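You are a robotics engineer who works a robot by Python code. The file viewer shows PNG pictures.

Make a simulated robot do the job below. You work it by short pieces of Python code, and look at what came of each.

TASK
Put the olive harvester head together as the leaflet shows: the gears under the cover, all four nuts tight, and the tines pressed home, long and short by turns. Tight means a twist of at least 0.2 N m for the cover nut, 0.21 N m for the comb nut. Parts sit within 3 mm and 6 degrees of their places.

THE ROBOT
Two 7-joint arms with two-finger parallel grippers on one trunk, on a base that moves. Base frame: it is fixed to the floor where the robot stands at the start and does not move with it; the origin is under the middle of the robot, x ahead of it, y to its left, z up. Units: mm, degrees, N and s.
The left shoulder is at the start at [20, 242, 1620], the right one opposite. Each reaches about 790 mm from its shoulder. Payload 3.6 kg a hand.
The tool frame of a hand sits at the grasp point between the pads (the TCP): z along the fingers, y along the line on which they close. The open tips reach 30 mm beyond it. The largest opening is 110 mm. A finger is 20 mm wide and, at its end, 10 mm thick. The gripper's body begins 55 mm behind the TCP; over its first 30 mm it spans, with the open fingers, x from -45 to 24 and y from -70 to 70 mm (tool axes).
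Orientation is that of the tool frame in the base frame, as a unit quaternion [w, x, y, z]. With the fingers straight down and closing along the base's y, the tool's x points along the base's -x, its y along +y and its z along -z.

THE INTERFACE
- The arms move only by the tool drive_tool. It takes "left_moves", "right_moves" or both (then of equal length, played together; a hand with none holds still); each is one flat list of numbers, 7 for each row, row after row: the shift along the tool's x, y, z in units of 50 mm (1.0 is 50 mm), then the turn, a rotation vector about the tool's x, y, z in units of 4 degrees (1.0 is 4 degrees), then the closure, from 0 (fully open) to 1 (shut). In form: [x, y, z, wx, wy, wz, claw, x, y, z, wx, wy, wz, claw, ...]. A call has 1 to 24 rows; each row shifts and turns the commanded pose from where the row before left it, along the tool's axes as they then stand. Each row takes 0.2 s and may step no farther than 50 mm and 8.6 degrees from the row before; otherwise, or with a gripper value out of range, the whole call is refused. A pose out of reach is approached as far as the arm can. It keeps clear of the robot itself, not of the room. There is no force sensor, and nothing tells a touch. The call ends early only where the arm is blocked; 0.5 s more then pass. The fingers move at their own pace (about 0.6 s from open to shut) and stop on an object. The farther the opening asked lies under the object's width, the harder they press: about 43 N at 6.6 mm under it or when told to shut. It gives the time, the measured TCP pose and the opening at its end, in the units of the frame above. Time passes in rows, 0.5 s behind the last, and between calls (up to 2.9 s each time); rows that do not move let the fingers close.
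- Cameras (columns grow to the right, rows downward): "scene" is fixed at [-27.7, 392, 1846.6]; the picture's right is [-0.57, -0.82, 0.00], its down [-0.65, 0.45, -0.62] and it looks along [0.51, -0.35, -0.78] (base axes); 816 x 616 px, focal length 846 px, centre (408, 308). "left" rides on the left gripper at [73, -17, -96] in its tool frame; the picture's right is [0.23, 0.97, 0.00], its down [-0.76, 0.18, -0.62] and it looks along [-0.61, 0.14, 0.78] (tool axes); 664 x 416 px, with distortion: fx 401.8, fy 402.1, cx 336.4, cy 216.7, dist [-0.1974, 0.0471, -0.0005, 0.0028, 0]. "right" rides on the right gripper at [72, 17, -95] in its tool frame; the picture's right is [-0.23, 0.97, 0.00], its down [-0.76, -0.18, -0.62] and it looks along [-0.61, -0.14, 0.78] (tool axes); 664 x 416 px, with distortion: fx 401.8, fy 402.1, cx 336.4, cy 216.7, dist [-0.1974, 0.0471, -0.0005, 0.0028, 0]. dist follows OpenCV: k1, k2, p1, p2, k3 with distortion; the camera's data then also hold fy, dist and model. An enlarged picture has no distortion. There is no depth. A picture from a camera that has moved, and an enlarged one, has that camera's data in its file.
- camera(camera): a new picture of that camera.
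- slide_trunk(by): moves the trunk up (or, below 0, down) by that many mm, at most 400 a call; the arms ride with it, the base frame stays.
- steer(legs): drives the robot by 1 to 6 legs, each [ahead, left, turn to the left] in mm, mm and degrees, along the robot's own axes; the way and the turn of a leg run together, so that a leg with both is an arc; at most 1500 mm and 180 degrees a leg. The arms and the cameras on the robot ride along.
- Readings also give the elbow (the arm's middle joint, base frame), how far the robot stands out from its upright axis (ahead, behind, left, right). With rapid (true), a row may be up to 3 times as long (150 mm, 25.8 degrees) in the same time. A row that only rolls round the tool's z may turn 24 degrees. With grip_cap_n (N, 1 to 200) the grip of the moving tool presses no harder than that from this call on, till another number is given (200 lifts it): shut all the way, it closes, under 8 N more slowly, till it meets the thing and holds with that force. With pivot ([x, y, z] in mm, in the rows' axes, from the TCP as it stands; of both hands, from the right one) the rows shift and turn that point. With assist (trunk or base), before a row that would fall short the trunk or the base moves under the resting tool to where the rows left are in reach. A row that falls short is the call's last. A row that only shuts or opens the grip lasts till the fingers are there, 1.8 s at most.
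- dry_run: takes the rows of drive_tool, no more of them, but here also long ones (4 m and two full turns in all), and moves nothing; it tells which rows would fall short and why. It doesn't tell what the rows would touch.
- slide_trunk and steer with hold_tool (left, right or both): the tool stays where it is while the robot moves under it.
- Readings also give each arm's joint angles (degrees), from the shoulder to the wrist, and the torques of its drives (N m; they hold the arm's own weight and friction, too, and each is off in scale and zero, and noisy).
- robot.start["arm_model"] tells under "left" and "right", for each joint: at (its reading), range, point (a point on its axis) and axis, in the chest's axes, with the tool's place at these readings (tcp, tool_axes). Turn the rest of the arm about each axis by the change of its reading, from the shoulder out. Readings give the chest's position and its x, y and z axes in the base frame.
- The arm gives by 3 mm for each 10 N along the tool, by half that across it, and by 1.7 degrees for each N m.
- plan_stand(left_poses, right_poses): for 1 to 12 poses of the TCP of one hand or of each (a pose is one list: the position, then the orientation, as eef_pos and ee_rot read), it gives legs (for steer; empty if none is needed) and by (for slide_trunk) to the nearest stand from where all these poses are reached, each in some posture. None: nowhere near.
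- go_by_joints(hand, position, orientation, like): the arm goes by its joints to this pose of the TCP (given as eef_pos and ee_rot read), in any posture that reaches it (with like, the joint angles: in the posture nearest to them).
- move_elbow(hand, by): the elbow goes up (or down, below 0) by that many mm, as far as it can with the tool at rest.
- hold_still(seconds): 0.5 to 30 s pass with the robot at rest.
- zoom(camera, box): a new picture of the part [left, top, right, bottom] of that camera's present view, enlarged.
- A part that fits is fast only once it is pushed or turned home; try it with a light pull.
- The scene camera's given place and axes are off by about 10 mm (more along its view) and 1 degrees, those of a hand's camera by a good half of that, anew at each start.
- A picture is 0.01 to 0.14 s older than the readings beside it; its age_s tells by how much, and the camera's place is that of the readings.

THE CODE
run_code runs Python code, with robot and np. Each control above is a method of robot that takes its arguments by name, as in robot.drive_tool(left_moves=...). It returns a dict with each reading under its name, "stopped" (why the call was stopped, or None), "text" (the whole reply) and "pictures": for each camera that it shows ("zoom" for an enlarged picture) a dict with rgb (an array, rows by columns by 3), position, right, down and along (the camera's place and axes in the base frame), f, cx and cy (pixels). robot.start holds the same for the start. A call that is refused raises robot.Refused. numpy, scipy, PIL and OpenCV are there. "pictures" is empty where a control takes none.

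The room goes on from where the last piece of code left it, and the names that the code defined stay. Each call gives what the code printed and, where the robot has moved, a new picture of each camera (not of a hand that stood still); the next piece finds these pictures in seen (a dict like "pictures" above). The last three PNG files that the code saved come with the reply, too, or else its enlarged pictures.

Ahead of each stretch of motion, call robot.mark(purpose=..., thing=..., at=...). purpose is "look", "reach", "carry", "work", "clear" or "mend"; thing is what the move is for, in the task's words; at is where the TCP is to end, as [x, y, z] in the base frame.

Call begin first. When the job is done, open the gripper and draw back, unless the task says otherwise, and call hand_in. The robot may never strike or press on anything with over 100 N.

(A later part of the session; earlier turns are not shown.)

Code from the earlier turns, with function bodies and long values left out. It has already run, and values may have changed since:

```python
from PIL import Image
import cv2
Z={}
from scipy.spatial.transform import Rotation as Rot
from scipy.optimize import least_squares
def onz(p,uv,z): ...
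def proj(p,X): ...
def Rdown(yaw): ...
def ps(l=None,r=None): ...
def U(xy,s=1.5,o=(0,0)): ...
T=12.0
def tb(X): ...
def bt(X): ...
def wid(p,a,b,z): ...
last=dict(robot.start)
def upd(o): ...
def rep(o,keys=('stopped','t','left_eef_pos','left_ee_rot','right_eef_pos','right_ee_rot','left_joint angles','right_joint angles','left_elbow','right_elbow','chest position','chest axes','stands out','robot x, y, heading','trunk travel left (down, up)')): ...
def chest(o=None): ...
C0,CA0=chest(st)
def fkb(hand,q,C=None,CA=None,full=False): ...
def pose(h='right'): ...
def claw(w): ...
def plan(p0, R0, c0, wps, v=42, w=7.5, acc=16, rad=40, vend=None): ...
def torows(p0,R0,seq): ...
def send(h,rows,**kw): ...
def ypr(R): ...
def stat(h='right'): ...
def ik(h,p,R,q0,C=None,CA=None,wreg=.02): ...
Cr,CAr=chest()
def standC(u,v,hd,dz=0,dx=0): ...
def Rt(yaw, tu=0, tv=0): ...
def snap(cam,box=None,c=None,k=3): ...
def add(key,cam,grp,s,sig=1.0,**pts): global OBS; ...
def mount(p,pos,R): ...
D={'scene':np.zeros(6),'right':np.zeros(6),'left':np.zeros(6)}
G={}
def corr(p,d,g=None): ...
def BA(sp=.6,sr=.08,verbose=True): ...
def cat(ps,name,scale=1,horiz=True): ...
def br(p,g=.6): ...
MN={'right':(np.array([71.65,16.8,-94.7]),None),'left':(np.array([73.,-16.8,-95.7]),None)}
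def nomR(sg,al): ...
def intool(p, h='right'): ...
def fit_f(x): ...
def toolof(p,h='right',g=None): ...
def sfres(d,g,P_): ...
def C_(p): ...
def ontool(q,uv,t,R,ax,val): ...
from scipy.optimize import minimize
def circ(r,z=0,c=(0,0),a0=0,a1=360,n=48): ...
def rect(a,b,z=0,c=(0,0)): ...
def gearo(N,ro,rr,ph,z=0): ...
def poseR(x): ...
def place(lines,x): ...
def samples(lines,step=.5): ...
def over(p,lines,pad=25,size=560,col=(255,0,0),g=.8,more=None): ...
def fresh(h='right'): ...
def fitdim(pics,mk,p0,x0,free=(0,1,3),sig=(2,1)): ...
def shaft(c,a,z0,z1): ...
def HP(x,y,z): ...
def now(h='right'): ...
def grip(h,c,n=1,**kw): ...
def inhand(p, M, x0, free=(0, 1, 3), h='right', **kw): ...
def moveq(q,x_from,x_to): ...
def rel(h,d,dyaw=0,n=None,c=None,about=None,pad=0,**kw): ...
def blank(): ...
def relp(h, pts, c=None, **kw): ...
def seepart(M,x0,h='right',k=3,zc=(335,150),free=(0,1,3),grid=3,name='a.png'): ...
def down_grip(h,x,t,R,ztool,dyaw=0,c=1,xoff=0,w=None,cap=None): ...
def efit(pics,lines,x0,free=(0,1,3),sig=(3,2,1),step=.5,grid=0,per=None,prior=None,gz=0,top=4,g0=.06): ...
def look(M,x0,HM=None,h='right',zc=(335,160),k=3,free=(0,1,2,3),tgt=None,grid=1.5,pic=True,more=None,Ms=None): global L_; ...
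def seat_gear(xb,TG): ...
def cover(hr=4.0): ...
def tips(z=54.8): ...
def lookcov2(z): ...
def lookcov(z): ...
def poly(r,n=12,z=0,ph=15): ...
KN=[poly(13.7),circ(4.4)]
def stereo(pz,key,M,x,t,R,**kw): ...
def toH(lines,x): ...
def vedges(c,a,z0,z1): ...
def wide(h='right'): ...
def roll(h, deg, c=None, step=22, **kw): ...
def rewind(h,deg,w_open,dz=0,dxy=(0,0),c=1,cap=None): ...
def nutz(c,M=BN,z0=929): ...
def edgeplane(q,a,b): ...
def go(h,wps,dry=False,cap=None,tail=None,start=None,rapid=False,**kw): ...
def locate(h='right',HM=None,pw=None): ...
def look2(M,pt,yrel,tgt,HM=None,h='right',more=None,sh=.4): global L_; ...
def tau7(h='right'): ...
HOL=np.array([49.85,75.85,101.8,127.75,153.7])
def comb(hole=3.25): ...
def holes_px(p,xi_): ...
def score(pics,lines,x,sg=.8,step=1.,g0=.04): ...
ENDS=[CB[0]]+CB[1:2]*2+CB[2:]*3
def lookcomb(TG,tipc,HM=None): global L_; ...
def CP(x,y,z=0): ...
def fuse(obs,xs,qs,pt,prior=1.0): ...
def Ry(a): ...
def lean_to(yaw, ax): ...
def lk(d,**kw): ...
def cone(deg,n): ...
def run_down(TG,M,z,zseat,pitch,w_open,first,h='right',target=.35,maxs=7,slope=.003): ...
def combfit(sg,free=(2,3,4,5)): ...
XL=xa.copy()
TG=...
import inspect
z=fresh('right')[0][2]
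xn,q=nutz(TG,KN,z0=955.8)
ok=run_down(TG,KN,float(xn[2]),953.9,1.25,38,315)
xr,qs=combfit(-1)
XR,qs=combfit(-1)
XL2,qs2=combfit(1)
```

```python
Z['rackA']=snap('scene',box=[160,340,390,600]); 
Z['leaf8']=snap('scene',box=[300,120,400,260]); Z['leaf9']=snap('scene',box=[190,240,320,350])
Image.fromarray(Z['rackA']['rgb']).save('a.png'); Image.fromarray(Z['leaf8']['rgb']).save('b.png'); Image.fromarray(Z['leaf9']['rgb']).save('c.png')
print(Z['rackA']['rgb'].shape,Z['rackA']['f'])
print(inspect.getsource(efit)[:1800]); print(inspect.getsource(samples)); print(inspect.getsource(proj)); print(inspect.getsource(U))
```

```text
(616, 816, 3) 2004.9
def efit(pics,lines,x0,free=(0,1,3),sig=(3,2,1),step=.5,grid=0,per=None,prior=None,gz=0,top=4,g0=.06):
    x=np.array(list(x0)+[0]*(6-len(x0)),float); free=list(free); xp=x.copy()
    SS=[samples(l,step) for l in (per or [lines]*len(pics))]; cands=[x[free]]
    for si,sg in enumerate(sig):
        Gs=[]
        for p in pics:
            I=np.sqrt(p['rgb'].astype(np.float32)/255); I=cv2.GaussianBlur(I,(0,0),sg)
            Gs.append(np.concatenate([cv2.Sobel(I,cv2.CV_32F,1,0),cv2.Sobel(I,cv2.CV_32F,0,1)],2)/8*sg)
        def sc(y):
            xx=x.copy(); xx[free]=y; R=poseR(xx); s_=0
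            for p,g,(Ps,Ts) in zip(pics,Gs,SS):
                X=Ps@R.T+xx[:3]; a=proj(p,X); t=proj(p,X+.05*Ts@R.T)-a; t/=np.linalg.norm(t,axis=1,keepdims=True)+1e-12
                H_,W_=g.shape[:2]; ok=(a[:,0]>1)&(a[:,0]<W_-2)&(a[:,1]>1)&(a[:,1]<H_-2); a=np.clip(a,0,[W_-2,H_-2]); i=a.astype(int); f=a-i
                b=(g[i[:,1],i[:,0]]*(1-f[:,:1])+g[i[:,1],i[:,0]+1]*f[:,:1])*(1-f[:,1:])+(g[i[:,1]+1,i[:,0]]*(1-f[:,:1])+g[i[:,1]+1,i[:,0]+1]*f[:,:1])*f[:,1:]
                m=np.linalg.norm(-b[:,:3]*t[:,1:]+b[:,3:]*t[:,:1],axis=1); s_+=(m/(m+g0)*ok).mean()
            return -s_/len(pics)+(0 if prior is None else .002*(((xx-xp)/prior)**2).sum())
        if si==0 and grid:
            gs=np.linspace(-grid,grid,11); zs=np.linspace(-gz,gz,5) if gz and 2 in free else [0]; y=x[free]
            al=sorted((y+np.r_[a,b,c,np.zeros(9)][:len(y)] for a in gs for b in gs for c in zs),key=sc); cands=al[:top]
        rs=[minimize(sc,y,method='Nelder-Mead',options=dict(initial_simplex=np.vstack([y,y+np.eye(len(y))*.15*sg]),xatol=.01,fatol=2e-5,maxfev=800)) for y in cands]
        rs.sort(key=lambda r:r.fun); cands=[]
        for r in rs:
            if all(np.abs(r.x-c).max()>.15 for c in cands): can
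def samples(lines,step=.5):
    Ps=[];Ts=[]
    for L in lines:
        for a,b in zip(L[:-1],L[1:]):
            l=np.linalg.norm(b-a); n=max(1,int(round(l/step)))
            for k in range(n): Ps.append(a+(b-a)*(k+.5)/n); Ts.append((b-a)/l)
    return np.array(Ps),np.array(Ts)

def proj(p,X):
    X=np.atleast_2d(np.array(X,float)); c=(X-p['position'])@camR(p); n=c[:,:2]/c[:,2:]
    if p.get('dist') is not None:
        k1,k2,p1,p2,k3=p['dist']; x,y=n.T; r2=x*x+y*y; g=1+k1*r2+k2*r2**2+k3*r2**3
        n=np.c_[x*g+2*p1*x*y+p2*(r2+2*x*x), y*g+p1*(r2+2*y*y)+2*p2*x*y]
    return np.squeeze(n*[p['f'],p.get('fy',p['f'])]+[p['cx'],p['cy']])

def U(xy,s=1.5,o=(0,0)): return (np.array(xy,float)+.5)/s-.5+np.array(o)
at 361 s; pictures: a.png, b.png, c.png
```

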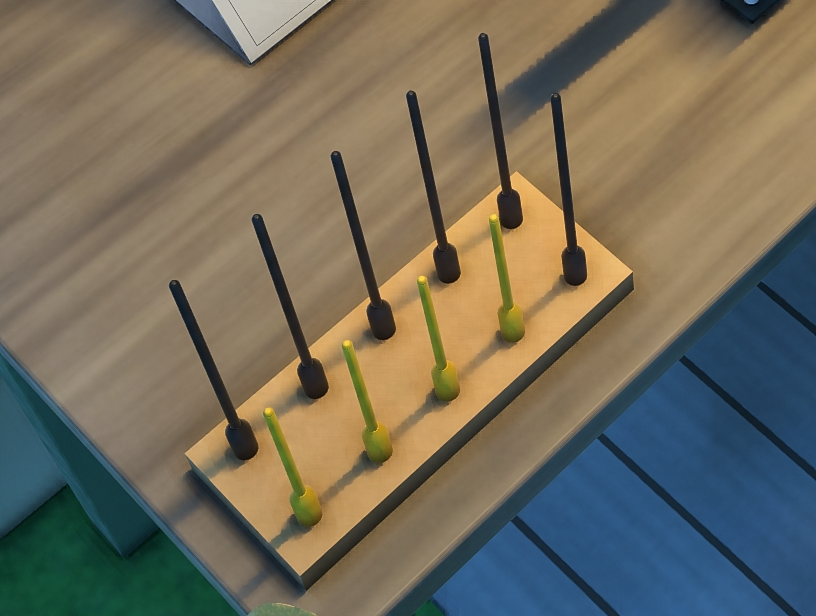

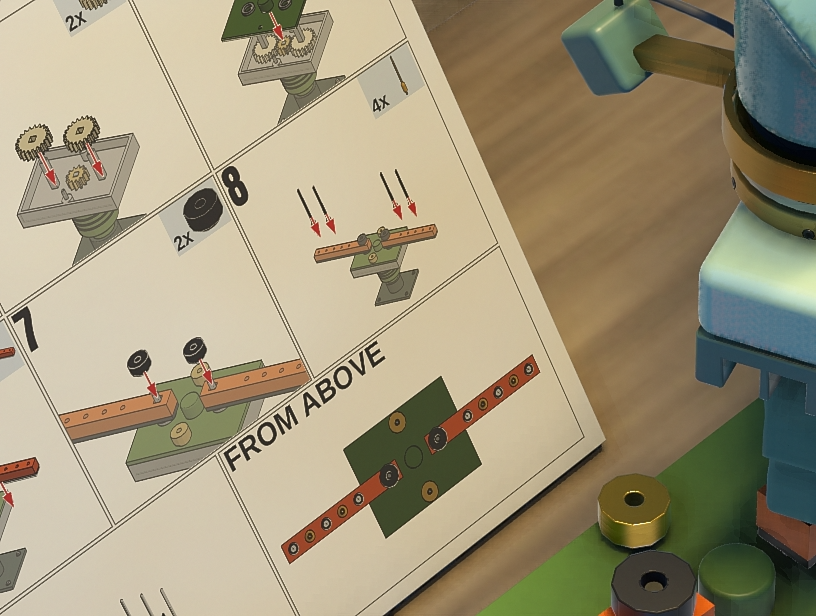

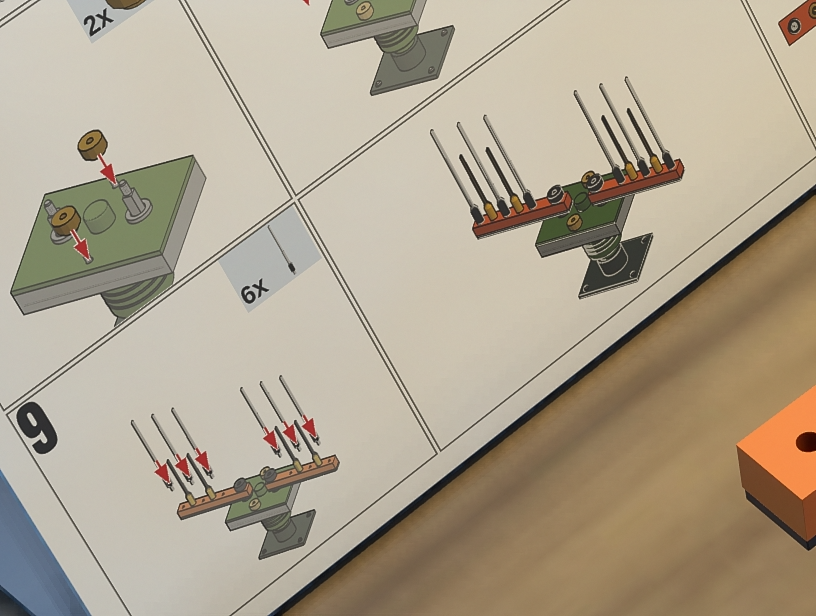

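```python
S0=C_(Z['s3'])
RK={('f',i):bt([507,34+50.6*i,801]) for i in range(5)}; RK.update({('b',i):bt([563,33.5+50.7*i,801]) for i in range(5)})
LEN={k:(131 if k[0]=='f' and k[1]>0 else 190) for k in RK}
for k in RK: Z['rk%s%d'%k]=snap('scene',c=proj(S0,RK[k]+[0,0,LEN[k]/2]),k=6)
ims=[]
for k in [('f',0),('f',1),('b',2)]:
    q=C_(Z['rk%s%d'%k]); 
    ims.append(over(q,[np.array([RK[k],RK[k]+[0,0,LEN[k]]])],pad=45,size=900,g=.7))
cat(ims,'a.png')
Image.fromarray(snap('scene',box=[372,128,384,168])['rgb']).save('b.png')
```

```text
at 361 s; pictures: a.png, b.png
```

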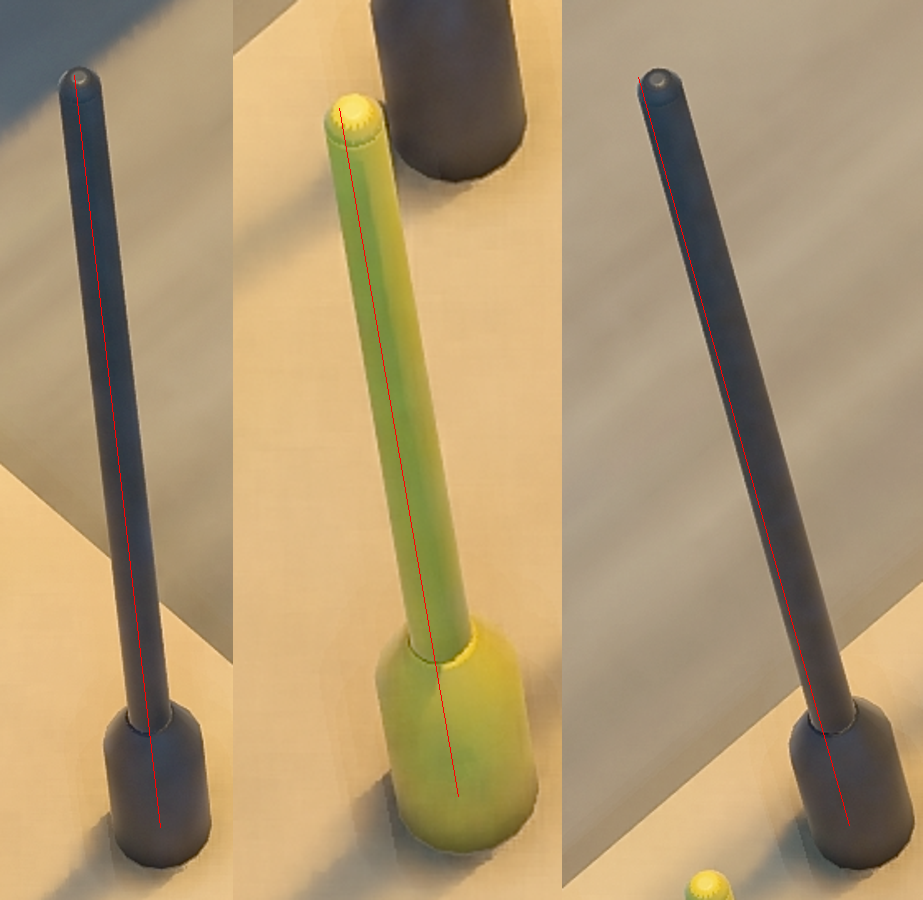

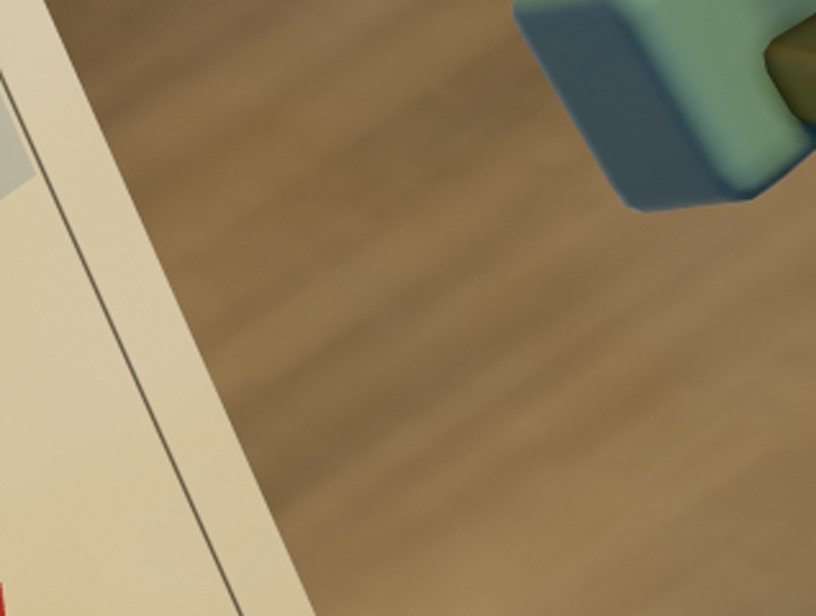

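```python
TP=dict(rf=7.,hf=24.,hc=33.,rr=2.9,rp=3.,lp=18.)
def tsil(P,ax,L,cam,tp=None,parts='frct',ztop=None):
    tp=tp or TP; ax=np.array(ax,float)/np.linalg.norm(ax); d=cam-P; a=d-ax*(d@ax); a/=np.linalg.norm(a); n=np.cross(ax,a); out=[]
    th=np.radians(np.linspace(-85,85,25))[:,None]; s=np.linspace(0,1,20)[:,None]
    if 'f' in parts:
        out+=[P+sg*n*tp['rf']+ax*(1+s*(tp['hf']-1)) for sg in(1,-1)]
    if 'f' in parts or 'b' in parts: out+=[P+tp['rf']*(np.cos(th)*a+np.sin(th)*n)]
    if 'r' in parts:
        z1=(L-tp['rr']) if ztop is None else ztop; s2=np.linspace(0,1,40)[:,None]; out+=[P+sg*n*tp['rr']+ax*(tp['hc']+18+s2*(z1-tp['hc']-18)) for sg in(1,-1)]
    if 'c' in parts: out+=[P+ax*tp['hc']+(tp['rr']+.3)*(np.cos(th)*a+np.sin(th)*n)]
    if 't' in parts:
        c=P+ax*(L-tp['rr']); v=cam-c; v/=np.linalg.norm(v); up=np.cross(v,n); up*=np.sign(up@ax); out+=[c+tp['rr']*(np.cos(th)*up+np.sin(th)*n)]
    if 'p' in parts:
        out+=[P+sg*n*tp['rp']-ax*(tp['lp']*(.45+.5*s)) for sg in(1,-1)]+[P-ax*tp['lp']+tp['rp']*(np.cos(th)*a+np.sin(th)*n)]
    return out
def grad(p,sg):
    k='_G%g'%sg
    if k not in p:
        I=cv2.GaussianBlur(np.sqrt(p['rgb'].astype(np.float32)/255),(0,0),sg); p[k]=np.concatenate([cv2.Sobel(I,cv2.CV_32F,1,0),cv2.Sobel(I,cv2.CV_32F,0,1)],2)/8*sg
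    return p[k]
def escore(p,Ls,sg,g0=.06):
    g=grad(p,sg); X=np.vstack([(L[1:]+L[:-1])/2 for L in Ls]); Tn=np.vstack([L[1:]-L[:-1] for L in Ls]); a=proj(p,X); t=proj(p,X+.05*Tn)-a; t/=np.linalg.norm(t,axis=1,keepdims=True)+1e-12
    H_,W_=g.shape[:2]; ok=(a[:,0]>1)&(a[:,0]<W_-2)&(a[:,1]>1)&(a[:,1]<H_-2); a=np.clip(a,0,[W_-2,H_-2]); i=a.astype(int); f=a-i
    b=(g[i[:,1],i[:,0]]*(1-f[:,:1])+g[i[:,1],i[:,0]+1]*f[:,:1])*(1-f[:,1:])+(g[i[:,1]+1,i[:,0]]*(1-f[:,:1])+g[i[:,1]+1,i[:,0]+1]*f[:,:1])*f[:,1:]
    m=np.linalg.norm(-b[:,:3]*t[:,1:]+b[:,3:]*t[:,:1],axis=1); return (m/(m+g0)*ok).mean()
def gfit(pics,fn,x0,sc,sig=(4,2,1),starts=None,top=3,pri=None,g0=.06):
    x0=np.array(x0,float); sc=np.array(sc,float); c=[x0]
    for si,sg in enumerate(sig):
        f=lambda x:-np.mean([escore(p,fn(x,p),sg,g0) for p in pics])+(0 if pri is None else .002*(((x-x0)/pri)**2).sum())
        if si==0 and starts is not None: c=sorted(starts,key=f)[:top]
        rs=sorted((minimize(f,y,method='Nelder-Mead',options=dict(initial_simplex=np.vstack([y,y+np.diag(sc)*.2*sg]),xatol=.01,fatol=2e-5,maxfev=250*len(y))) for y in c),key=lambda r:r.fun); c=[r.x for r in rs]
    return rs[0].x,-rs[0].fun
FT={}; ims=[]
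for k in RK:
    q=C_(Z['rk%s%d'%k])
    fn=lambda x,p:tsil(np.r_[x[:2],801],[0,0,1],x[2],p['position'],dict(TP,rf=x[3],rr=x[4],hc=x[5]))
    x0=np.r_[RK[k][:2],LEN[k]+1,7,2.9,33]
    x,s=gfit([q],fn,x0,[1,1,2,.5,.3,2],starts=[x0+[a,b,0,0,0,c] for a in np.arange(-3,3.1,1) for b in np.arange(-3,3.1,1) for c in(-3,0,3)])
    FT[k]=x; print(k,tb(np.r_[x[:2],801]),x[2:],round(s,2)); ims.append(over(q,fn(x,q),pad=12,size=600,g=.7))
cat(ims[:4]+ims[-2:],'a.png')
```

```text
('f', 0) [506.97  33.56 801.  ] [185.53   6.83   2.73  55.77] 0.63
('f', 1) [506.94  83.45 801.  ] [129.23   6.85   2.72  32.15] 0.54
('f', 2) [506.92 133.37 801.  ] [129.17   6.89   2.7   31.96] 0.52
('f', 3) [506.92 183.22 801.  ] [128.9    6.96   2.72  31.98] 0.53
('f', 4) [506.82 233.16 801.  ] [128.88   6.96   2.72  31.65] 0.53
('b', 0) [561.94  33.61 801.  ] [189.19   6.84   2.7   39.05] 0.66
('b', 1) [561.86  83.53 801.  ] [189.19   6.84   2.71  42.54] 0.65
('b', 2) [561.75 133.43 801.  ] [189.19   6.8    2.73  43.5 ] 0.65
('b', 3) [561.66 183.34 801.  ] [189.21   6.81   2.73  42.9 ] 0.64
('b', 4) [561.67 233.22 801.  ] [189.02   6.82   2.73  42.45] 0.63
at 361 s; pictures: a.png
```

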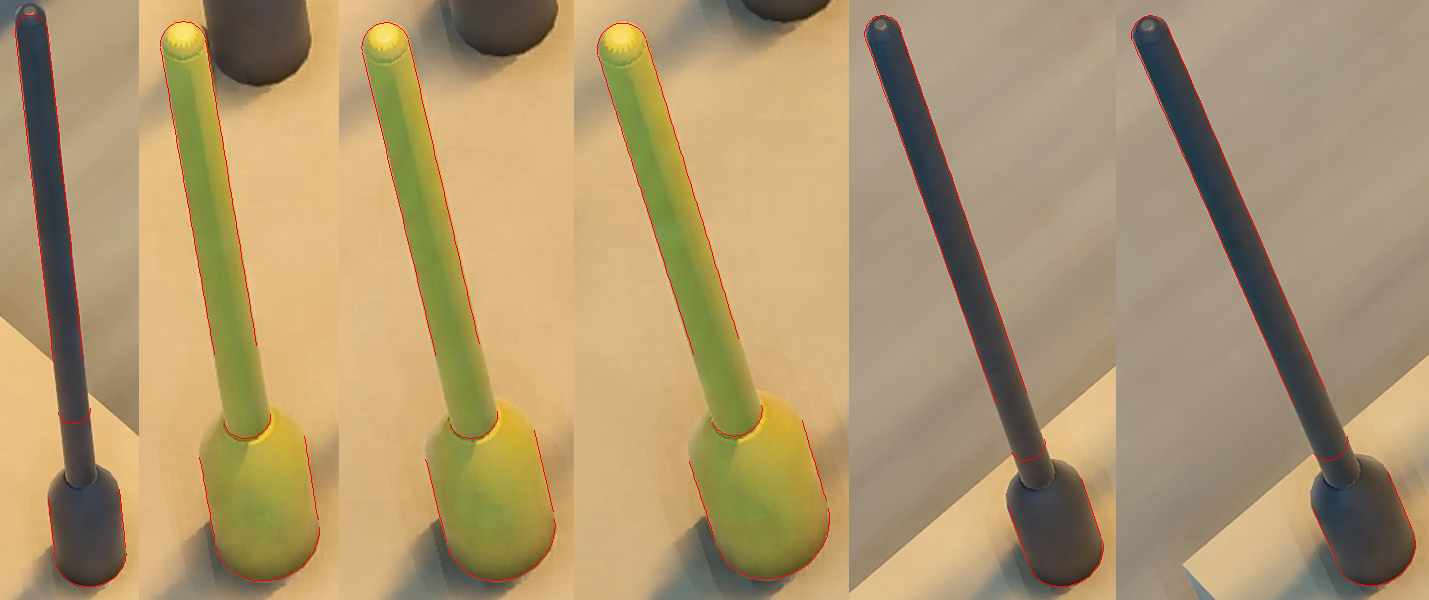

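```python
TP.update(rf=6.85,rr=2.72,hc=32.)
for k in RK: RK[k]=np.r_[FT[k][:2],801]; LEN[k]=129.1 if LEN[k]<150 else 189.2
print(Cr,CAr,C0,CA0)
def hole(sg,i): X=XL2 if sg>0 else XR; return X[:3]+poseR(X)@[HOL[i-1],0,0]
for sg in(1,-1): print([tb(hole(sg,i)) for i in (1,3,5)])
def quat(R): q=Rot.from_matrix(R).as_quat(); return [float(q[3]),*map(float,q[:3])]
KEY=[RK['f',4]+[0,0,129],RK['b',4]+[0,0,189],RK['b',4]+[0,0,360],RK['f',1]+[0,0,129],RK['f',1]+[0,0,350],hole(-1,5)+[0,0,185],hole(-1,5)+[0,0,220],hole(-1,4)+[0,0,125],hole(1,5)+[0,0,185],hole(1,2)+[0,0,125]]
for yaw in (12,-18,-33,42):
    print(yaw,ps(l=[[*map(float,p),*quat(Rdown(yaw))] for p in KEY]))
q0=np.array(last['left_joint angles'])
for (u,v,hd) in [(267,-321,24.3),(267,-321,0),(267,-321,-12),(267,-380,0)]:
  for dz in (1400,1480):
    Rz=Rot.from_euler('z',T+hd,degrees=True).as_matrix(); tl=Rot.from_euler('y',3,degrees=True).as_matrix()
    C=bt([u,v,0])+Rz@[10,0,dz]; CA=Rz@tl
    print((u,v,hd,dz))
    for i in (0,1,4,5,7,9):
        q,e=ik('left',KEY[i],Rdown(0),np.array([40,40,-30,80,90,-90,0.]),C,CA); pts=fkb('left',q,C,CA,True)[2]; print('   ',tb(KEY[i]).round(),q.round(),round(e,1),'sh',tb(pts[1]).round(),'el',tb(pts[3]).round())
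blank()
```

```text
[  31.5  -21.5 1222. ] [[ 0.99  0.    0.11]
 [ 0.    1.   -0.02]
 [-0.11  0.02  0.99]] [ -16.2  -29.7 1620.6] [[ 1.    0.   -0.01]
 [-0.    1.   -0.02]
 [ 0.01  0.02  1.  ]]
[array([ 615.3 , -150.96,  938.18]), array([616.32, -99.02, 938.31]), array([617.33, -47.13, 938.44])]
[array([ 614.13, -329.95,  938.1 ]), array([ 613.78, -381.9 ,  937.89]), array([ 613.43, -433.8 ,  937.69])]
12 ([[0.0, -150.0, 0.0], [0.0, 0.0, -15.0]], 0.0)
-18 ([[-75.0, 0.0, 0.0], [0.0, 0.0, -30.0]], 100.0)
-33 ([[-75.0, 0.0, 0.0], [0.0, 0.0, -30.0]], 100.0)
42 ([[-75.0, -75.0, 0.0], [0.0, 0.0, -30.0]], 0.0)
(267, -321, 24.3, 1400)
    [507. 233. 930.] [ 36.  45. -46.  69.  83. -89.   4.] 0.0 sh [ 195.  -88. 1397.] el [ 242.  159. 1210.]
    [562. 233. 990.] [  46.   41.  -48.   67.   88. -100.    9.] 0.0 sh [ 195.  -89. 1397.] el [ 286.  161. 1230.]
    [ 507.   83. 1151.] [  70.   59.  -73.  118.  116. -114.   58.] 0.0 sh [ 195.  -89. 1397.] el [ 248.  214. 1333.]
    [ 613. -434. 1123.] [  73.  -23.  -90.   76.  102. -103.   95.] 33.0 sh [ 195.  -89. 1397.] el [ 493. -117. 1304.]
    [ 614. -408. 1063.] [  63.  -23.  -90.   70.   93. -106.   90.] 16.9 sh [ 195.  -89. 1397.] el [ 474. -126. 1259.]
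    [ 616. -125. 1063.] [  71.   18.  -90.   96.  101. -104.   75.] 0.0 sh [ 195.  -89. 1397.] el [ 426.   91. 1284.]
(267, -321, 24.3, 1480)
    [507. 233. 930.] [ 36.  34. -45.  47.  74. -76. -11.] 0.0 sh [ 195.  -88. 1477.] el [ 280.  123. 1262.]
    [562. 233. 990.] [ 44.  33. -47.  49.  78. -86.  -5.] 0.0 sh [ 195.  -89. 1477.] el [ 313.  129. 1284.]
    [ 507.   83. 1151.] [  49.   54.  -61.  113.  101. -112.   52.] 0.0 sh [ 195.  -89. 1477.] el [ 239.  193. 1346.]
    [ 613. -434. 1123.] [  58.  -23.  -90.   70.   86. -101.   87.] 32.8 sh [ 195.  -89. 1477.] el [ 463. -131. 1319.]
    [ 614. -408. 1063.] [ 51. -23. -90.  62.  77. -98.  80.] 20.7 sh [ 195.  -89. 1477.] el [ 443. -140. 1292.]
    [ 616. -125. 1063.] [  51.   14.  -75.   86.   84. -108.   65.] 0.0 sh [ 195.  -89. 1477.] el [ 389.   53. 1276.]
(267, -321, 0, 1400)
    [507. 233. 930.] [  7.  84. -53.  90.  93. -48.   8.] 0.0 sh [ 297.  -80. 1397.] el [ 319.  228. 1340.]
    [562. 233. 990.] [ 11.  84. -43.  91. 100. -65.  11.] 0.0 sh [ 297.  -80. 1397.] el [ 326.  228. 1348.]
    [ 507.   83. 1151.] [ 24. 107. -44. 138. 105. -75.  49.] 0.0 sh [ 297.  -80. 1397.] el [ 291.  224. 1473.]
    [ 613. -434. 1123.] [  81.   -7.  -93.   85.  112. -105.  114.] 0.0 sh [ 297.  -80. 1397.] el [ 597. -146. 1333.]
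    [ 614. -408. 1063.] [  71.   -2.  -93.   86.  101. -105.  111.] 0.0 sh [ 297.  -80. 1397.] el [ 584. -121. 1278.]
    [ 616. -125. 1063.] [  47.   46.  -63.  120.   99. -119.   93.] 0.0 sh [ 297.  -80. 1397.] el [ 471.  125. 1234.]
(267, -321, 0, 1480)
    [507. 233. 930.] [  5.  68. -48.  72.  89. -48.  -1.] 0.0 sh [ 297.  -80. 1477.] el [ 322.  201. 1340.]
    [562. 233. 990.] [  7.  69. -38.  77.  91. -64.   6.] 0.0 sh [ 297.  -80. 1477.] el [ 330.  206. 1352.]
    [ 507.   83. 1151.] [ -4. 100. -31. 132.  88. -64.  52.] 0.0 sh [ 297.  -80. 1477.] el [ 327.  230. 1514.]
    [ 613. -434. 1123.] [  66.   -7.  -91.   78.   97. -106.  108.] 0.0 sh [ 297.  -80. 1477.] el [ 570. -149. 1338.]
    [ 614. -408. 1063.] [  56.   -4.  -88.   76.   85. -104.  101.] 0.0 sh [ 297.  -80. 1477.] el [ 545. -129. 1291.]
    [ 616. -125. 1063.] [  33.   40.  -58.  110.   83. -112.   81.] 0.0 sh [ 297.  -80. 1477.] el [ 438.  103. 1265.]
(267, -321, -12, 1400)
    [507. 233. 930.] [  2.  95. -72.  93. 102. -19.  -1.] 0.0 sh [ 347.  -91. 1397.] el [ 421.  213. 1396.]
    [562. 233. 990.] [ 13. 101. -72.  96. 110. -34.  -0.] 0.0 sh [ 347.  -91. 1397.] el [ 415.  213. 1429.]
    [ 507.   83. 1151.] [ 48. 125. -79. 144. 100. -65.  42.] 0.0 sh [ 347.  -91. 1397.] el [ 301.  198. 1509.]
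    [ 613. -434. 1123.] [  85.    7.  -97.   97.  112. -101.  122.] 0.0 sh [ 347.  -91. 1397.] el [ 651. -149. 1349.]
    [ 614. -408. 1063.] [  73.   11.  -94.   98.  101. -102.  120.] 0.0 sh [ 347.  -91. 1397.] el [ 639. -122. 1289.]
    [ 616. -125. 1063.] [  51.   64.  -74.  130.   94. -101.   96.] 0.0 sh [ 347.  -91. 1397.] el [ 525.  146. 1297.]
(267, -321, -12, 1480)
    [507. 233. 930.] [ -7.  79. -60.  76. 102. -22.  -7.] 0.0 sh [ 347.  -91. 1477.] el [ 409.  203. 1391.]
    [562. 233. 990.] [  1.  87. -60.  83. 105. -32.  -2.] 0.0 sh [ 347.  -91. 1477.] el [ 424.  209. 1433.]
    [ 507.   83. 1151.] [ 17. 114. -70. 137.  73. -43.  54.] 0.0 sh [ 347.  -91. 1477.] el [ 393.  201. 1580.]
    [ 613. -434. 1123.] [  68.    6.  -92.   91.   98. -104.  118.] 0.0 sh [ 347.  -91. 1477.] el [ 626. -147. 1346.]
    [ 614. -408. 1063.] [  48.    8.  -76.   88.   82. -113.  111.] 0.0 sh [ 347.  -91. 1477.] el [ 571. -122. 1260.]
    [ 616. -125. 1063.] [ 32.  58. -64. 120.  80. -97.  87.] 0.0 sh [ 347.  -91. 1477.] el [ 499.  132. 1318.]
(267, -380, 0, 1400)
    [507. 233. 930.] [ -1.  80. -40.  76. 104. -52.  -9.] 0.0 sh [ 297. -139. 1397.] el [ 314.  166. 1325.]
    [562. 233. 990.] [  0.  79. -25.  77. 104. -71.  -1.] 0.0 sh [ 297. -139. 1397.] el [ 320.  165. 1325.]
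    [ 507.   83. 1151.] [ 20. 115. -47. 129. 110. -63.  29.] 0.0 sh [ 297. -139. 1397.] el [ 283.  153. 1511.]
    [ 613. -434. 1123.] [  84.    4.  -96.   97.  112. -102.  114.] 0.0 sh [ 297. -139. 1397.] el [ 606. -146. 1344.]
    [ 614. -408. 1063.] [  72.    9.  -94.   98.  101. -104.  111.] 0.0 sh [ 297. -139. 1397.] el [ 589. -121. 1284.]
    [ 616. -125. 1063.] [  53.   58.  -72.  120.   97. -105.   81.] 0.0 sh [ 297. -139. 1397.] el [ 450.  110. 1283.]
(267, -380, 0, 1480)
    [507. 233. 930.] [  5.  63. -38.  56.  98. -54. -19.] 0.0 sh [ 297. -139. 1477.] el [ 325.  131. 1321.]
    [562. 233. 990.] [  8.  65. -29.  62.  95. -69.  -9.] 0.0 sh [ 297. -139. 1477.] el [ 336.  138. 1335.]
    [ 507.   83. 1151.] [  8. 105. -46. 124.  94. -56.  34.] 0.0 sh [ 297. -139. 1477.] el [ 313.  168. 1538.]
    [ 613. -434. 1123.] [  68.    4.  -92.   91.   98. -105.  110.] 0.0 sh [ 297. -139. 1477.] el [ 580. -148. 1342.]
    [ 614. -408. 1063.] [  49.    6.  -79.   88.   83. -112.  101.] 0.0 sh [ 297. -139. 1477.] el [ 527. -132. 1264.]
    [ 616. -125. 1063.] [  34.   51.  -60.  111.   83. -102.   72.] 0.0 sh [ 297. -139. 1477.] el [ 423.   86. 1299.]
at 361 s; pictures: scene, a.png
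```

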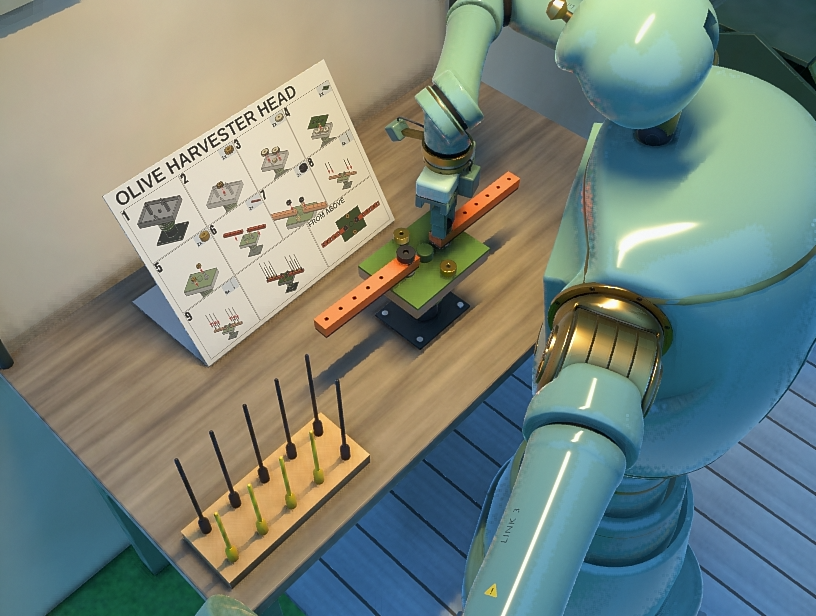

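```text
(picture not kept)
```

```python
p,R=now('right')
robot.mark(purpose='clear',thing='black nut',at=[float(p[0]),float(p[1]),float(p[2]+305)])
send('right',[[0,0,0,0,0,0,claw(50)],[0,0,-.15,0,0,0,claw(60)],[0,0,-.35,0,0,0,claw(70)]])
o=upd(robot.slide_trunk(by=280)); print(o['stopped']); stat('right'); stat('left')
print(last['chest position'],last['chest axes'],last['stands out'])
blank()
```

```text
None
right t 365.9 pos [ 659.6 -146.5 1277.1] uvz [ 614.73 -280.44 1277.1 ] yaw,tilt [-147.95   -0.36    0.2 ] w 70.0 
  q [97.8, 34.5, -96.3, 122.8, 125.8, -102.2, -56.1] tau [14.34, -1.43, 6.6, -0.58, -0.05, -0.12, 0.01]
left t 365.9 pos [ 281.1  390.4 1087.7] uvz [ 356.13  323.42 1087.7 ] yaw,tilt [36.62 -0.6  -0.87] w 109.9 
  q [21.6, 75.4, -39.6, 84.2, 103.2, -85.8, 28.7] tau [5.9, 10.85, 8.39, 0.81, 0.22, -0.25, -0.06]
[328.7, -255.5, 1459.7] [[0.8054, 0.5926, -0.0111], [-0.5926, 0.8055, -0.0002], [0.0088, 0.0067, 0.9999]] [435.0, 285.0, 619.0, 457.0]
at 366 s; pictures: scene, right, left, a.png
```

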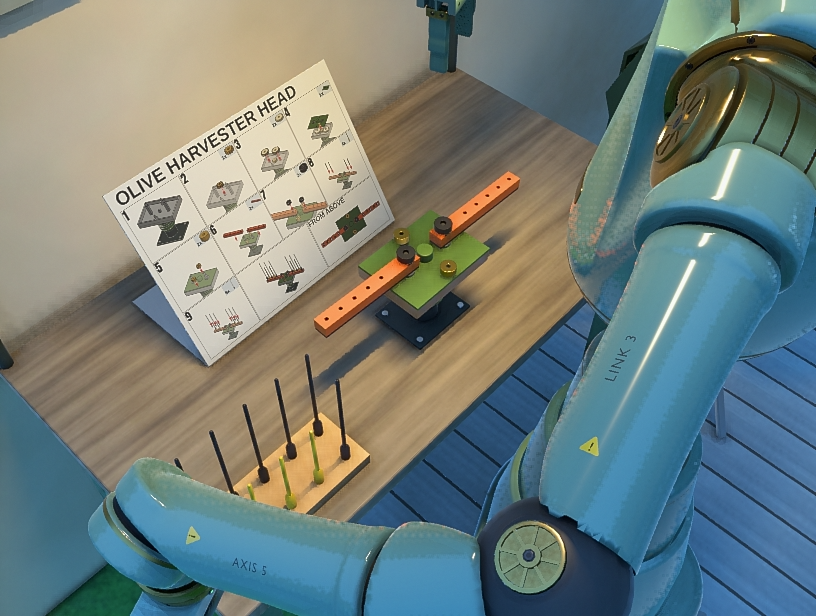

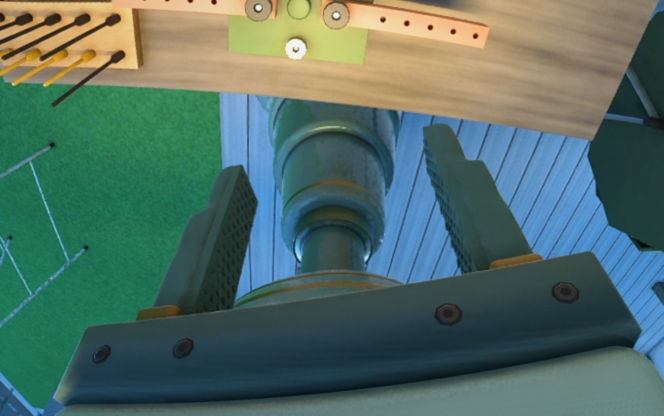

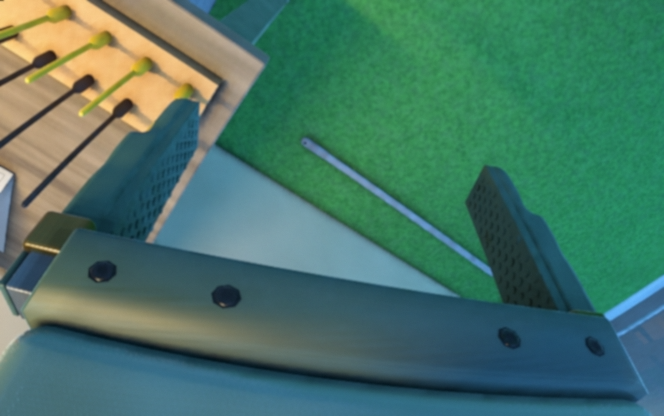

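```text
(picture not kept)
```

```python
Z['cl1']=snap('left',box=[0,0,280,210]); Z['cl1w']=snap('left'); Z['cr1w']=snap('right')
Z['cl1g']=snap('left',box=[0,90,664,416]); Z['cr1g']=snap('right',box=[0,90,664,416])
XR,qs=combfit(-1); XL,qs2=combfit(1)
Image.fromarray(br(snap('scene',box=[616,300,816,560]),.6)['rgb']).save('a.png')
Image.fromarray(br(snap('right',box=[400,60,664,260]),.6)['rgb']).save('b.png')
q=C_(Z['cl1']); 
im=over(q,sum([tsil(RK[k],[0,0,1],LEN[k],q['position']) for k in RK],[]),size=1000); im.save('c.png')
print(last['right_elbow'],tb(last['right_elbow']))
```

```text
comb [ 614.47 -280.1   938.33] 281.5869595560191 tilt [ 0.22 -0.08  0.  ] 0.6703889892976619
comb [ 614.33 -200.8   938.05] 100.88834758963309 tilt [ 0.15 -0.02  0.  ] 0.6811054058849253
[798.1, -400.7, 1491.0] [ 697.35 -557.88 1491.  ]
at 366 s; pictures: a.png, b.png, c.png
```

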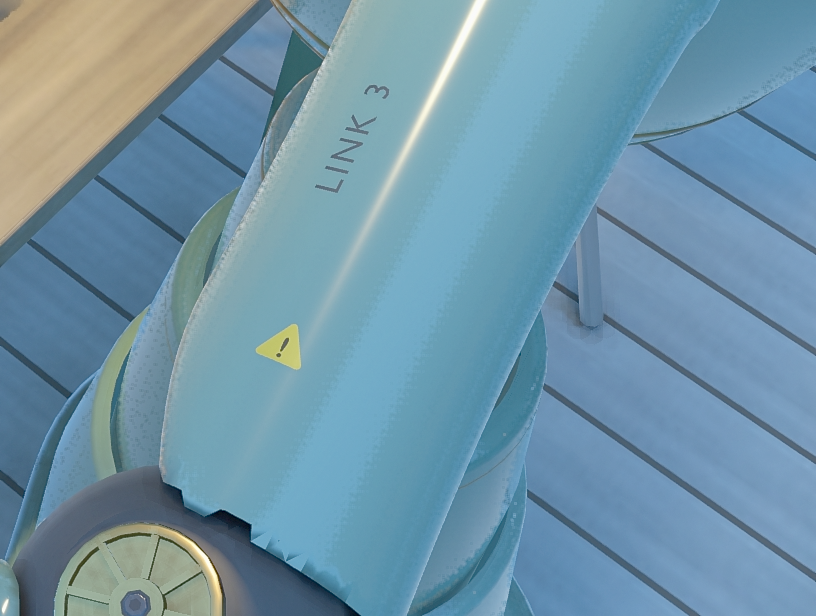

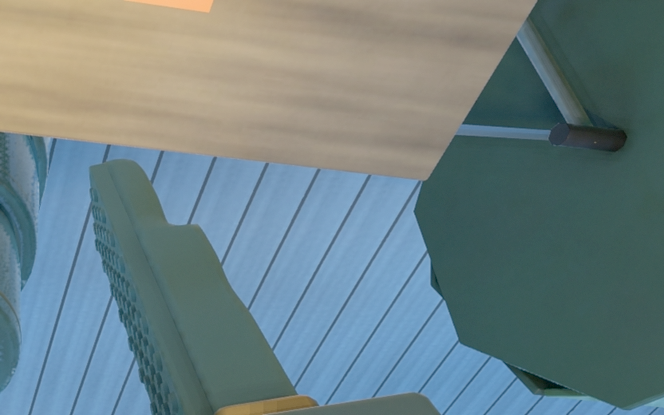

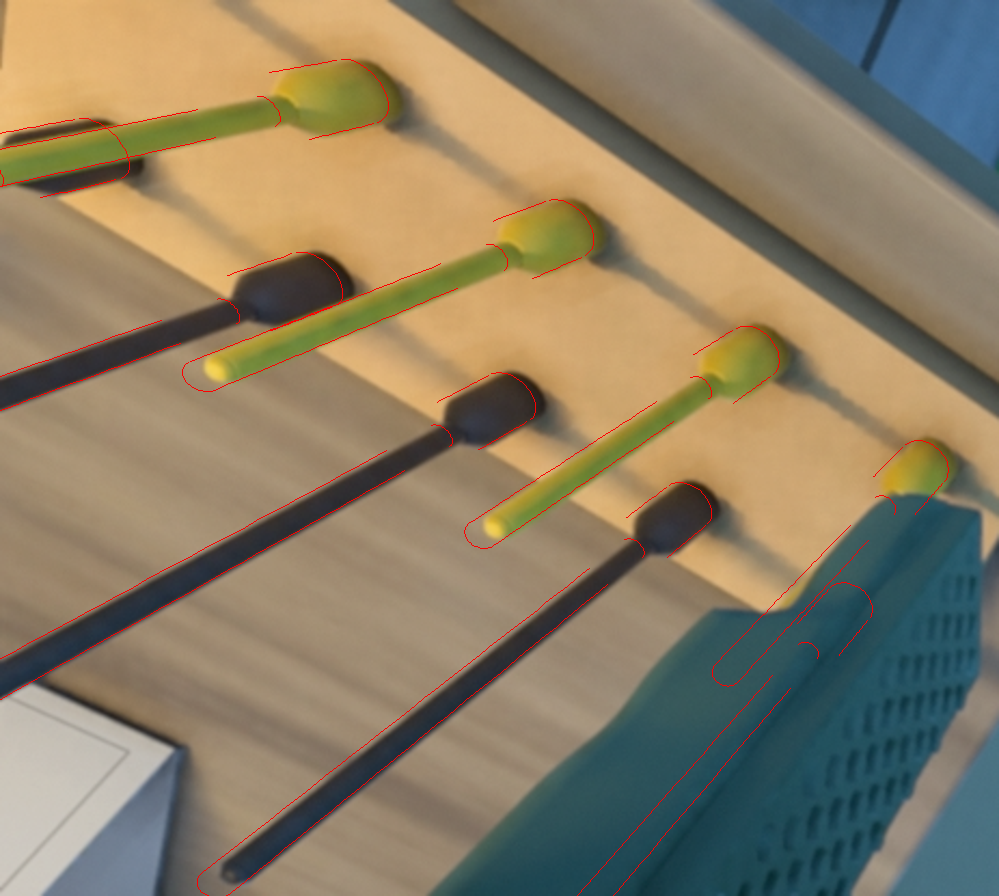

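```python
print('leg',tb(onz(S0,[721,437],0)))
q=C_(Z['cr1w'])
for uv,z in (([589,165],0),([589,165],500),([600,130],778.5),([610,215],500)): print(uv,z,tb(onz(q,uv,z)))
def rackfit(pics,h='left',keys=None,d0=None,free=(0,1,2,3,4,5),pri=(4,4,10,.6,.6,.6),sig=(8,4,2,1.2),starts=None):
    keys=keys or list(RK); d0=np.array(D[h] if d0 is None else d0,float); free=list(free); x=d0[free]; c=starts or [x]
    def f(y,sg):
        d=d0.copy(); d[free]=y; s=0
        for p in pics:
            grad(p,sg); q=corr(p,d); s+=escore(q,sum([tsil(RK[k],[0,0,1],LEN[k],q['position'],parts='frt') for k in keys],[]),sg)
        return -s/len(pics)+.001*(((d-d0)/pri)**2).sum()
    for sg in sig:
        rs=sorted((minimize(f,y,args=(sg,),method='Nelder-Mead',options=dict(initial_simplex=np.vstack([y,y+np.diag(np.array([1,1,2,.15,.15,.15])[free])*.3*sg]),xatol=.02,fatol=3e-5,maxfev=700)) for y in c),key=lambda r:r.fun); c=[r.x for r in rs[:2]]
    d=d0.copy(); d[free]=rs[0].x; return d,-rs[0].fun
ks=[('f',1),('f',2),('f',3),('b',2),('b',3),('b',4)]
d,s=rackfit([Z['cl1']],keys=ks,starts=[D['left']+[a,b,c,0,0,0] for a,b,c in[(0,0,0),(-5,0,-5),(-5,-3,-10),(0,0,-10),(-8,0,0)]]); print(d,s)
q=corr(Z['cl1'],d); print(tb(q['position']),tb(C_(Z['cl1'])['position']))
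over(q,sum([tsil(RK[k],[0,0,1],LEN[k],q['position']) for k in RK],[]),size=1000).save('a.png')
```

```text
leg [ 214.56 -920.41    0.  ]
[589, 165] 0 [    4.81 -1460.94     0.  ]
[589, 165] 500 [  255.79 -1030.17   500.  ]
[600, 130] 778.5 [ 468.45 -775.47  778.5 ]
[610, 215] 500 [   97.88 -1201.63   500.  ]
[-2.99  4.11 -4.47 -0.25 -0.43 -0.56] 0.46159225791419445
[ 299.23  276.43 1193.16] [ 295.42  277.54 1188.53]
at 366 s; pictures: a.png
```

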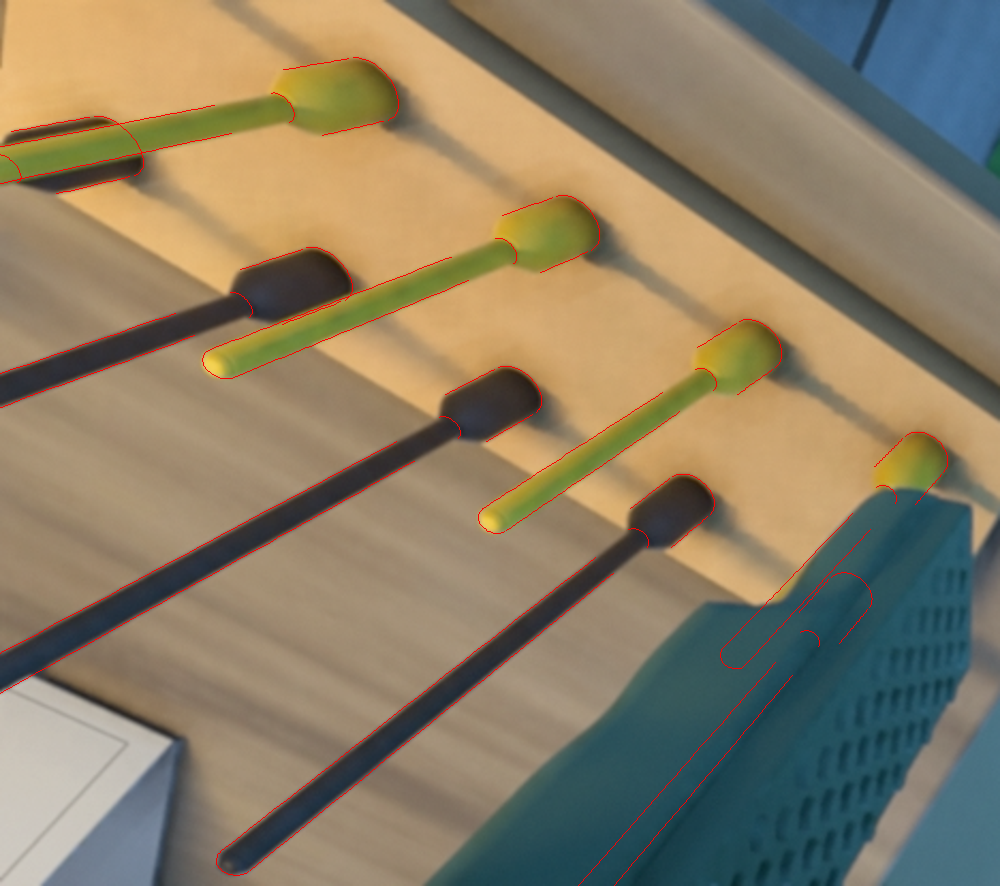

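```python
def dark_centres(p,guess,r=14):
    I=p['rgb'].astype(float).sum(2); out=[]
    for g in guess:
        g=np.array(g,float)
        x0,y0=int(g[0]),int(g[1]); P=I[y0-r:y0+r+1,x0-r:x0+r+1]; out.append(g)
    return out
for h,cs in (('right',[(101,354),(183,348),(448,314),(565,292)]),('left',[(102,271),(226,296),(509,338),(595,346)])):
    for i,c in enumerate(cs): Z['scr%s%d'%(h[0],i)]=snap(h,box=[c[0]-32,c[1]-20,c[0]+32,c[1]+20])
for h,cs in (('right',[(236,180),(436,140)]),('left',[(180,115),(490,180)])):
    for i,c in enumerate(cs): Z['tip%s%d'%(h[0],i)]=snap(h,box=[c[0]-55,c[1]-35,c[0]+55,c[1]+35])
row=lambda ks:np.hstack([cv2.resize(br(Z[k],.6)['rgb'],None,fx=.5,fy=.5,interpolation=cv2.INTER_AREA) for k in ks])
Image.fromarray(np.vstack([row(['scrr%d'%i for i in range(4)]),row(['scrl%d'%i for i in range(4)])])).save('a.png')
row1=lambda ks:np.hstack([br(Z[k],.6)['rgb'] for k in ks])
Image.fromarray(np.vstack([row1(['tipr0','tipr1']),row1(['tipl0','tipl1'])])).save('b.png')
print(MN)
```

```text
{'right': (array([ 71.65,  16.8 , -94.7 ]), array([[-0.23, -0.76, -0.61],
       [ 0.97, -0.18, -0.14],
       [ 0.  , -0.62,  0.78]])), 'left': (array([ 73. , -16.8, -95.7]), array([[ 0.23, -0.76, -0.61],
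       [ 0.97,  0.18,  0.14],
       [ 0.  , -0.62,  0.78]]))}
at 366 s; pictures: a.png, b.png
```

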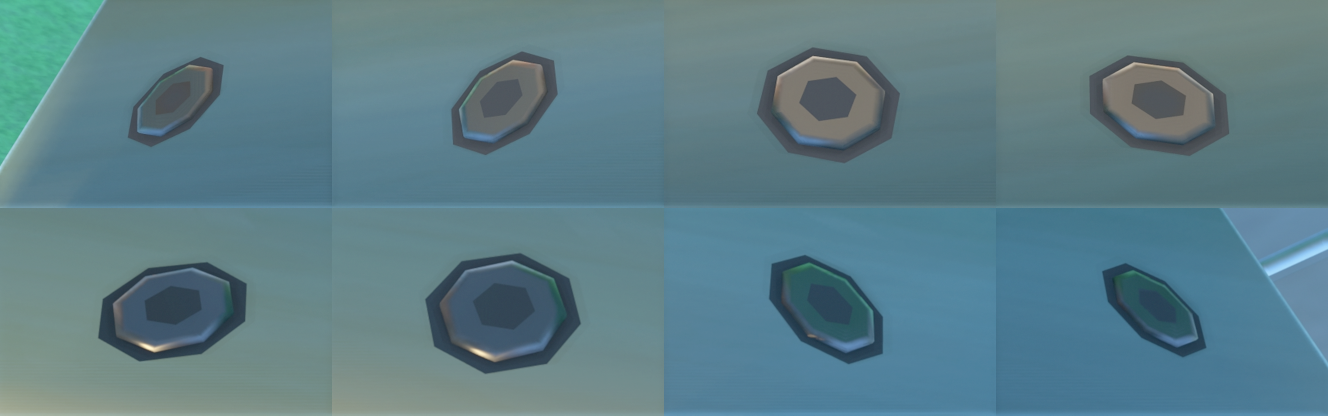

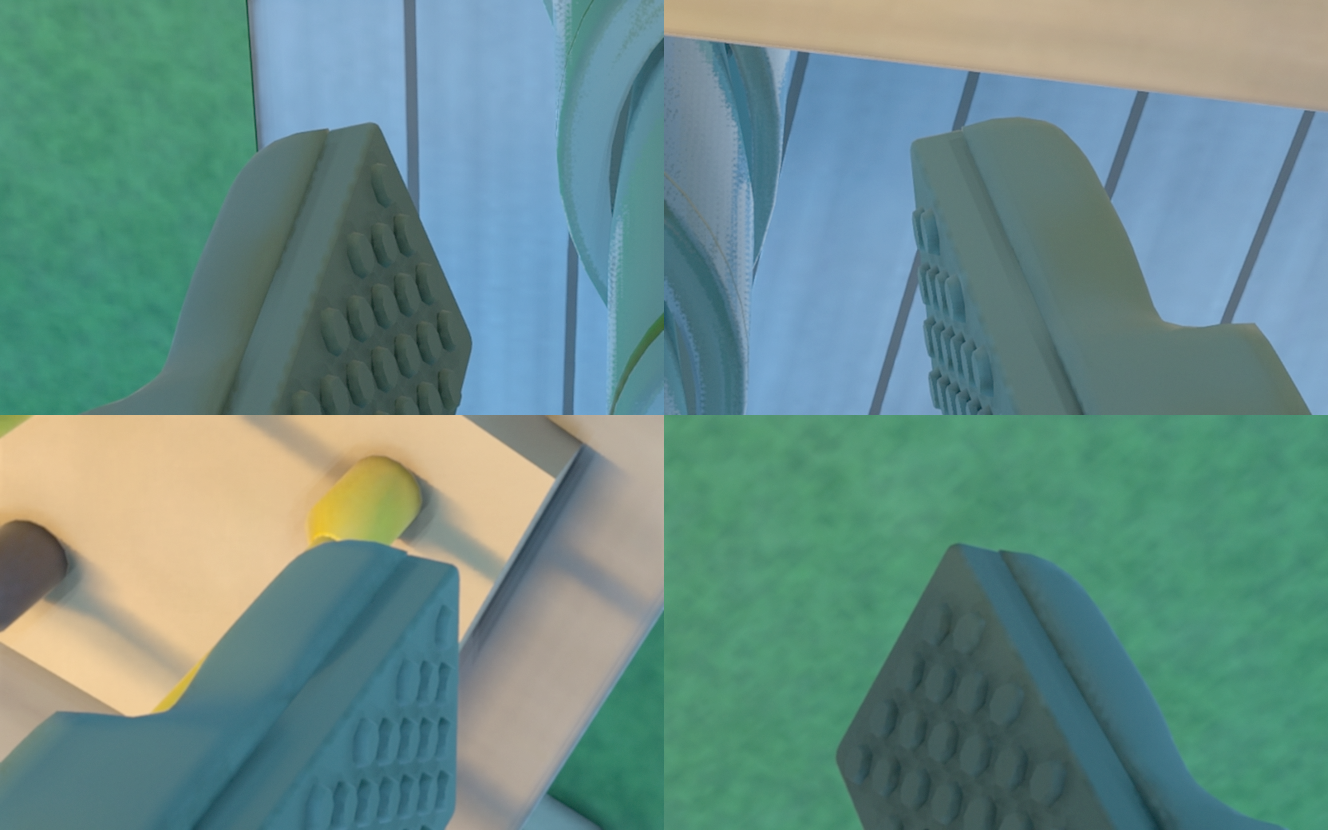

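```python
SC={'r':[(173,98),(169,98),(164,99),(163,100)],'l':[(173,97),(171,97),(165,97),(159,97)]}
PC=[('tipr0',(376,123),1,-35),('tipr0',(472,343),-1,-35),('tipr1',(247,139),1,35),('tipl0',(459,151),1,-55),('tipl0',(456,397),-1,-55),('tipl1',(291,128),1,55),('tipl1',(172,340),-1,55)]
HN={'r':'right','l':'left'}
qfit=corr(Z['cl1'],d); RP=np.array([RK[k]+[0,0,z] for k in ks[1:] for z in (0,LEN[k])]); RPu=proj(qfit,RP); okk=(RPu[:,0]>0)&(RPu[:,0]<664); RP,RPu=RP[okk],RPu[okk]
def fcal(x,det=False):
    dd={'l':x[:6],'r':x[6:12]}; sx,sz,y1,y2,px,pz,py=x[12:19]; g=x[19:25]; r=[]
    for c in 'rl':
        for i,y in enumerate((-y2,-y1,y1,y2)):
            q=corr(intool(Z['scr%s%d'%(c,i)],HN[c]),dd[c]); r+=list((proj(q,[sx,y,sz])-(np.array(SC[c][i])*2+.5))/4)
    for k,uv,sg,y in PC:
        c=k[3]; q=corr(intool(Z[k],HN[c]),dd[c]); r+=list((proj(q,[sg*px,y+np.sign(y)*py,pz])-uv)/3)
    r+=list(((proj(corr(Z['cl1'],dd['l'],g),RP)-RPu)/.8).ravel())
    r+=list(g/[1.5,1.5,1.5,.15,.15,.15])+list((dd['r']-D['right'])/[.6,.6,1,.1,.1,.1])+list(dd['l']/[5,5,12,.7,.7,.7])+[(px-10)/.5,(pz-30)/.5,py/.5]
    return np.array(r)
s_=least_squares(fcal,np.r_[d,D['right'],23,-62,22,44,10,30,0,np.zeros(6)]); x=s_.x; sd=np.sqrt(np.diag(np.linalg.inv(s_.jac.T@s_.jac)))
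print('left',x[:6],sd[:6],'\nright',x[6:12],D['right'],'\n',x[12:19],'g',x[19:]); print(s_.fun[:30].round(1))
DL1=x[:6].copy(); print(corr(intool(Z['cl1'],'left'),DL1)['position']); blank()
```

```text
left [-1.89  2.89 -7.04 -0.28 -0.22 -0.62] [0.26 0.34 0.64 0.11 0.1  0.06] 
right [ -0.17  -1.33 -13.33  -0.2    0.23   0.04] [ -0.2   -1.24 -13.66  -0.19   0.22   0.11] 
 [ 23.23 -62.73  25.12  45.75   9.6   30.03   0.38] g [ 1.93  0.45 -1.   -0.06 -0.1  -0.04]
[ 0.2  0.3 -0.3  0.5 -0.1 -0.2  0.1 -0.4  0.2 -0.1 -0.2  0.3 -0.3 -0.5  0.2  0.3  0.2 -0.3  0.7 -0.2 -0.4  0.4  0.  -0.1 -0.4 -0.1  0.3 -0.1  0.4
  0.4]
[  74.65  -19.12 -103.01]
at 366 s; pictures: a.png
```

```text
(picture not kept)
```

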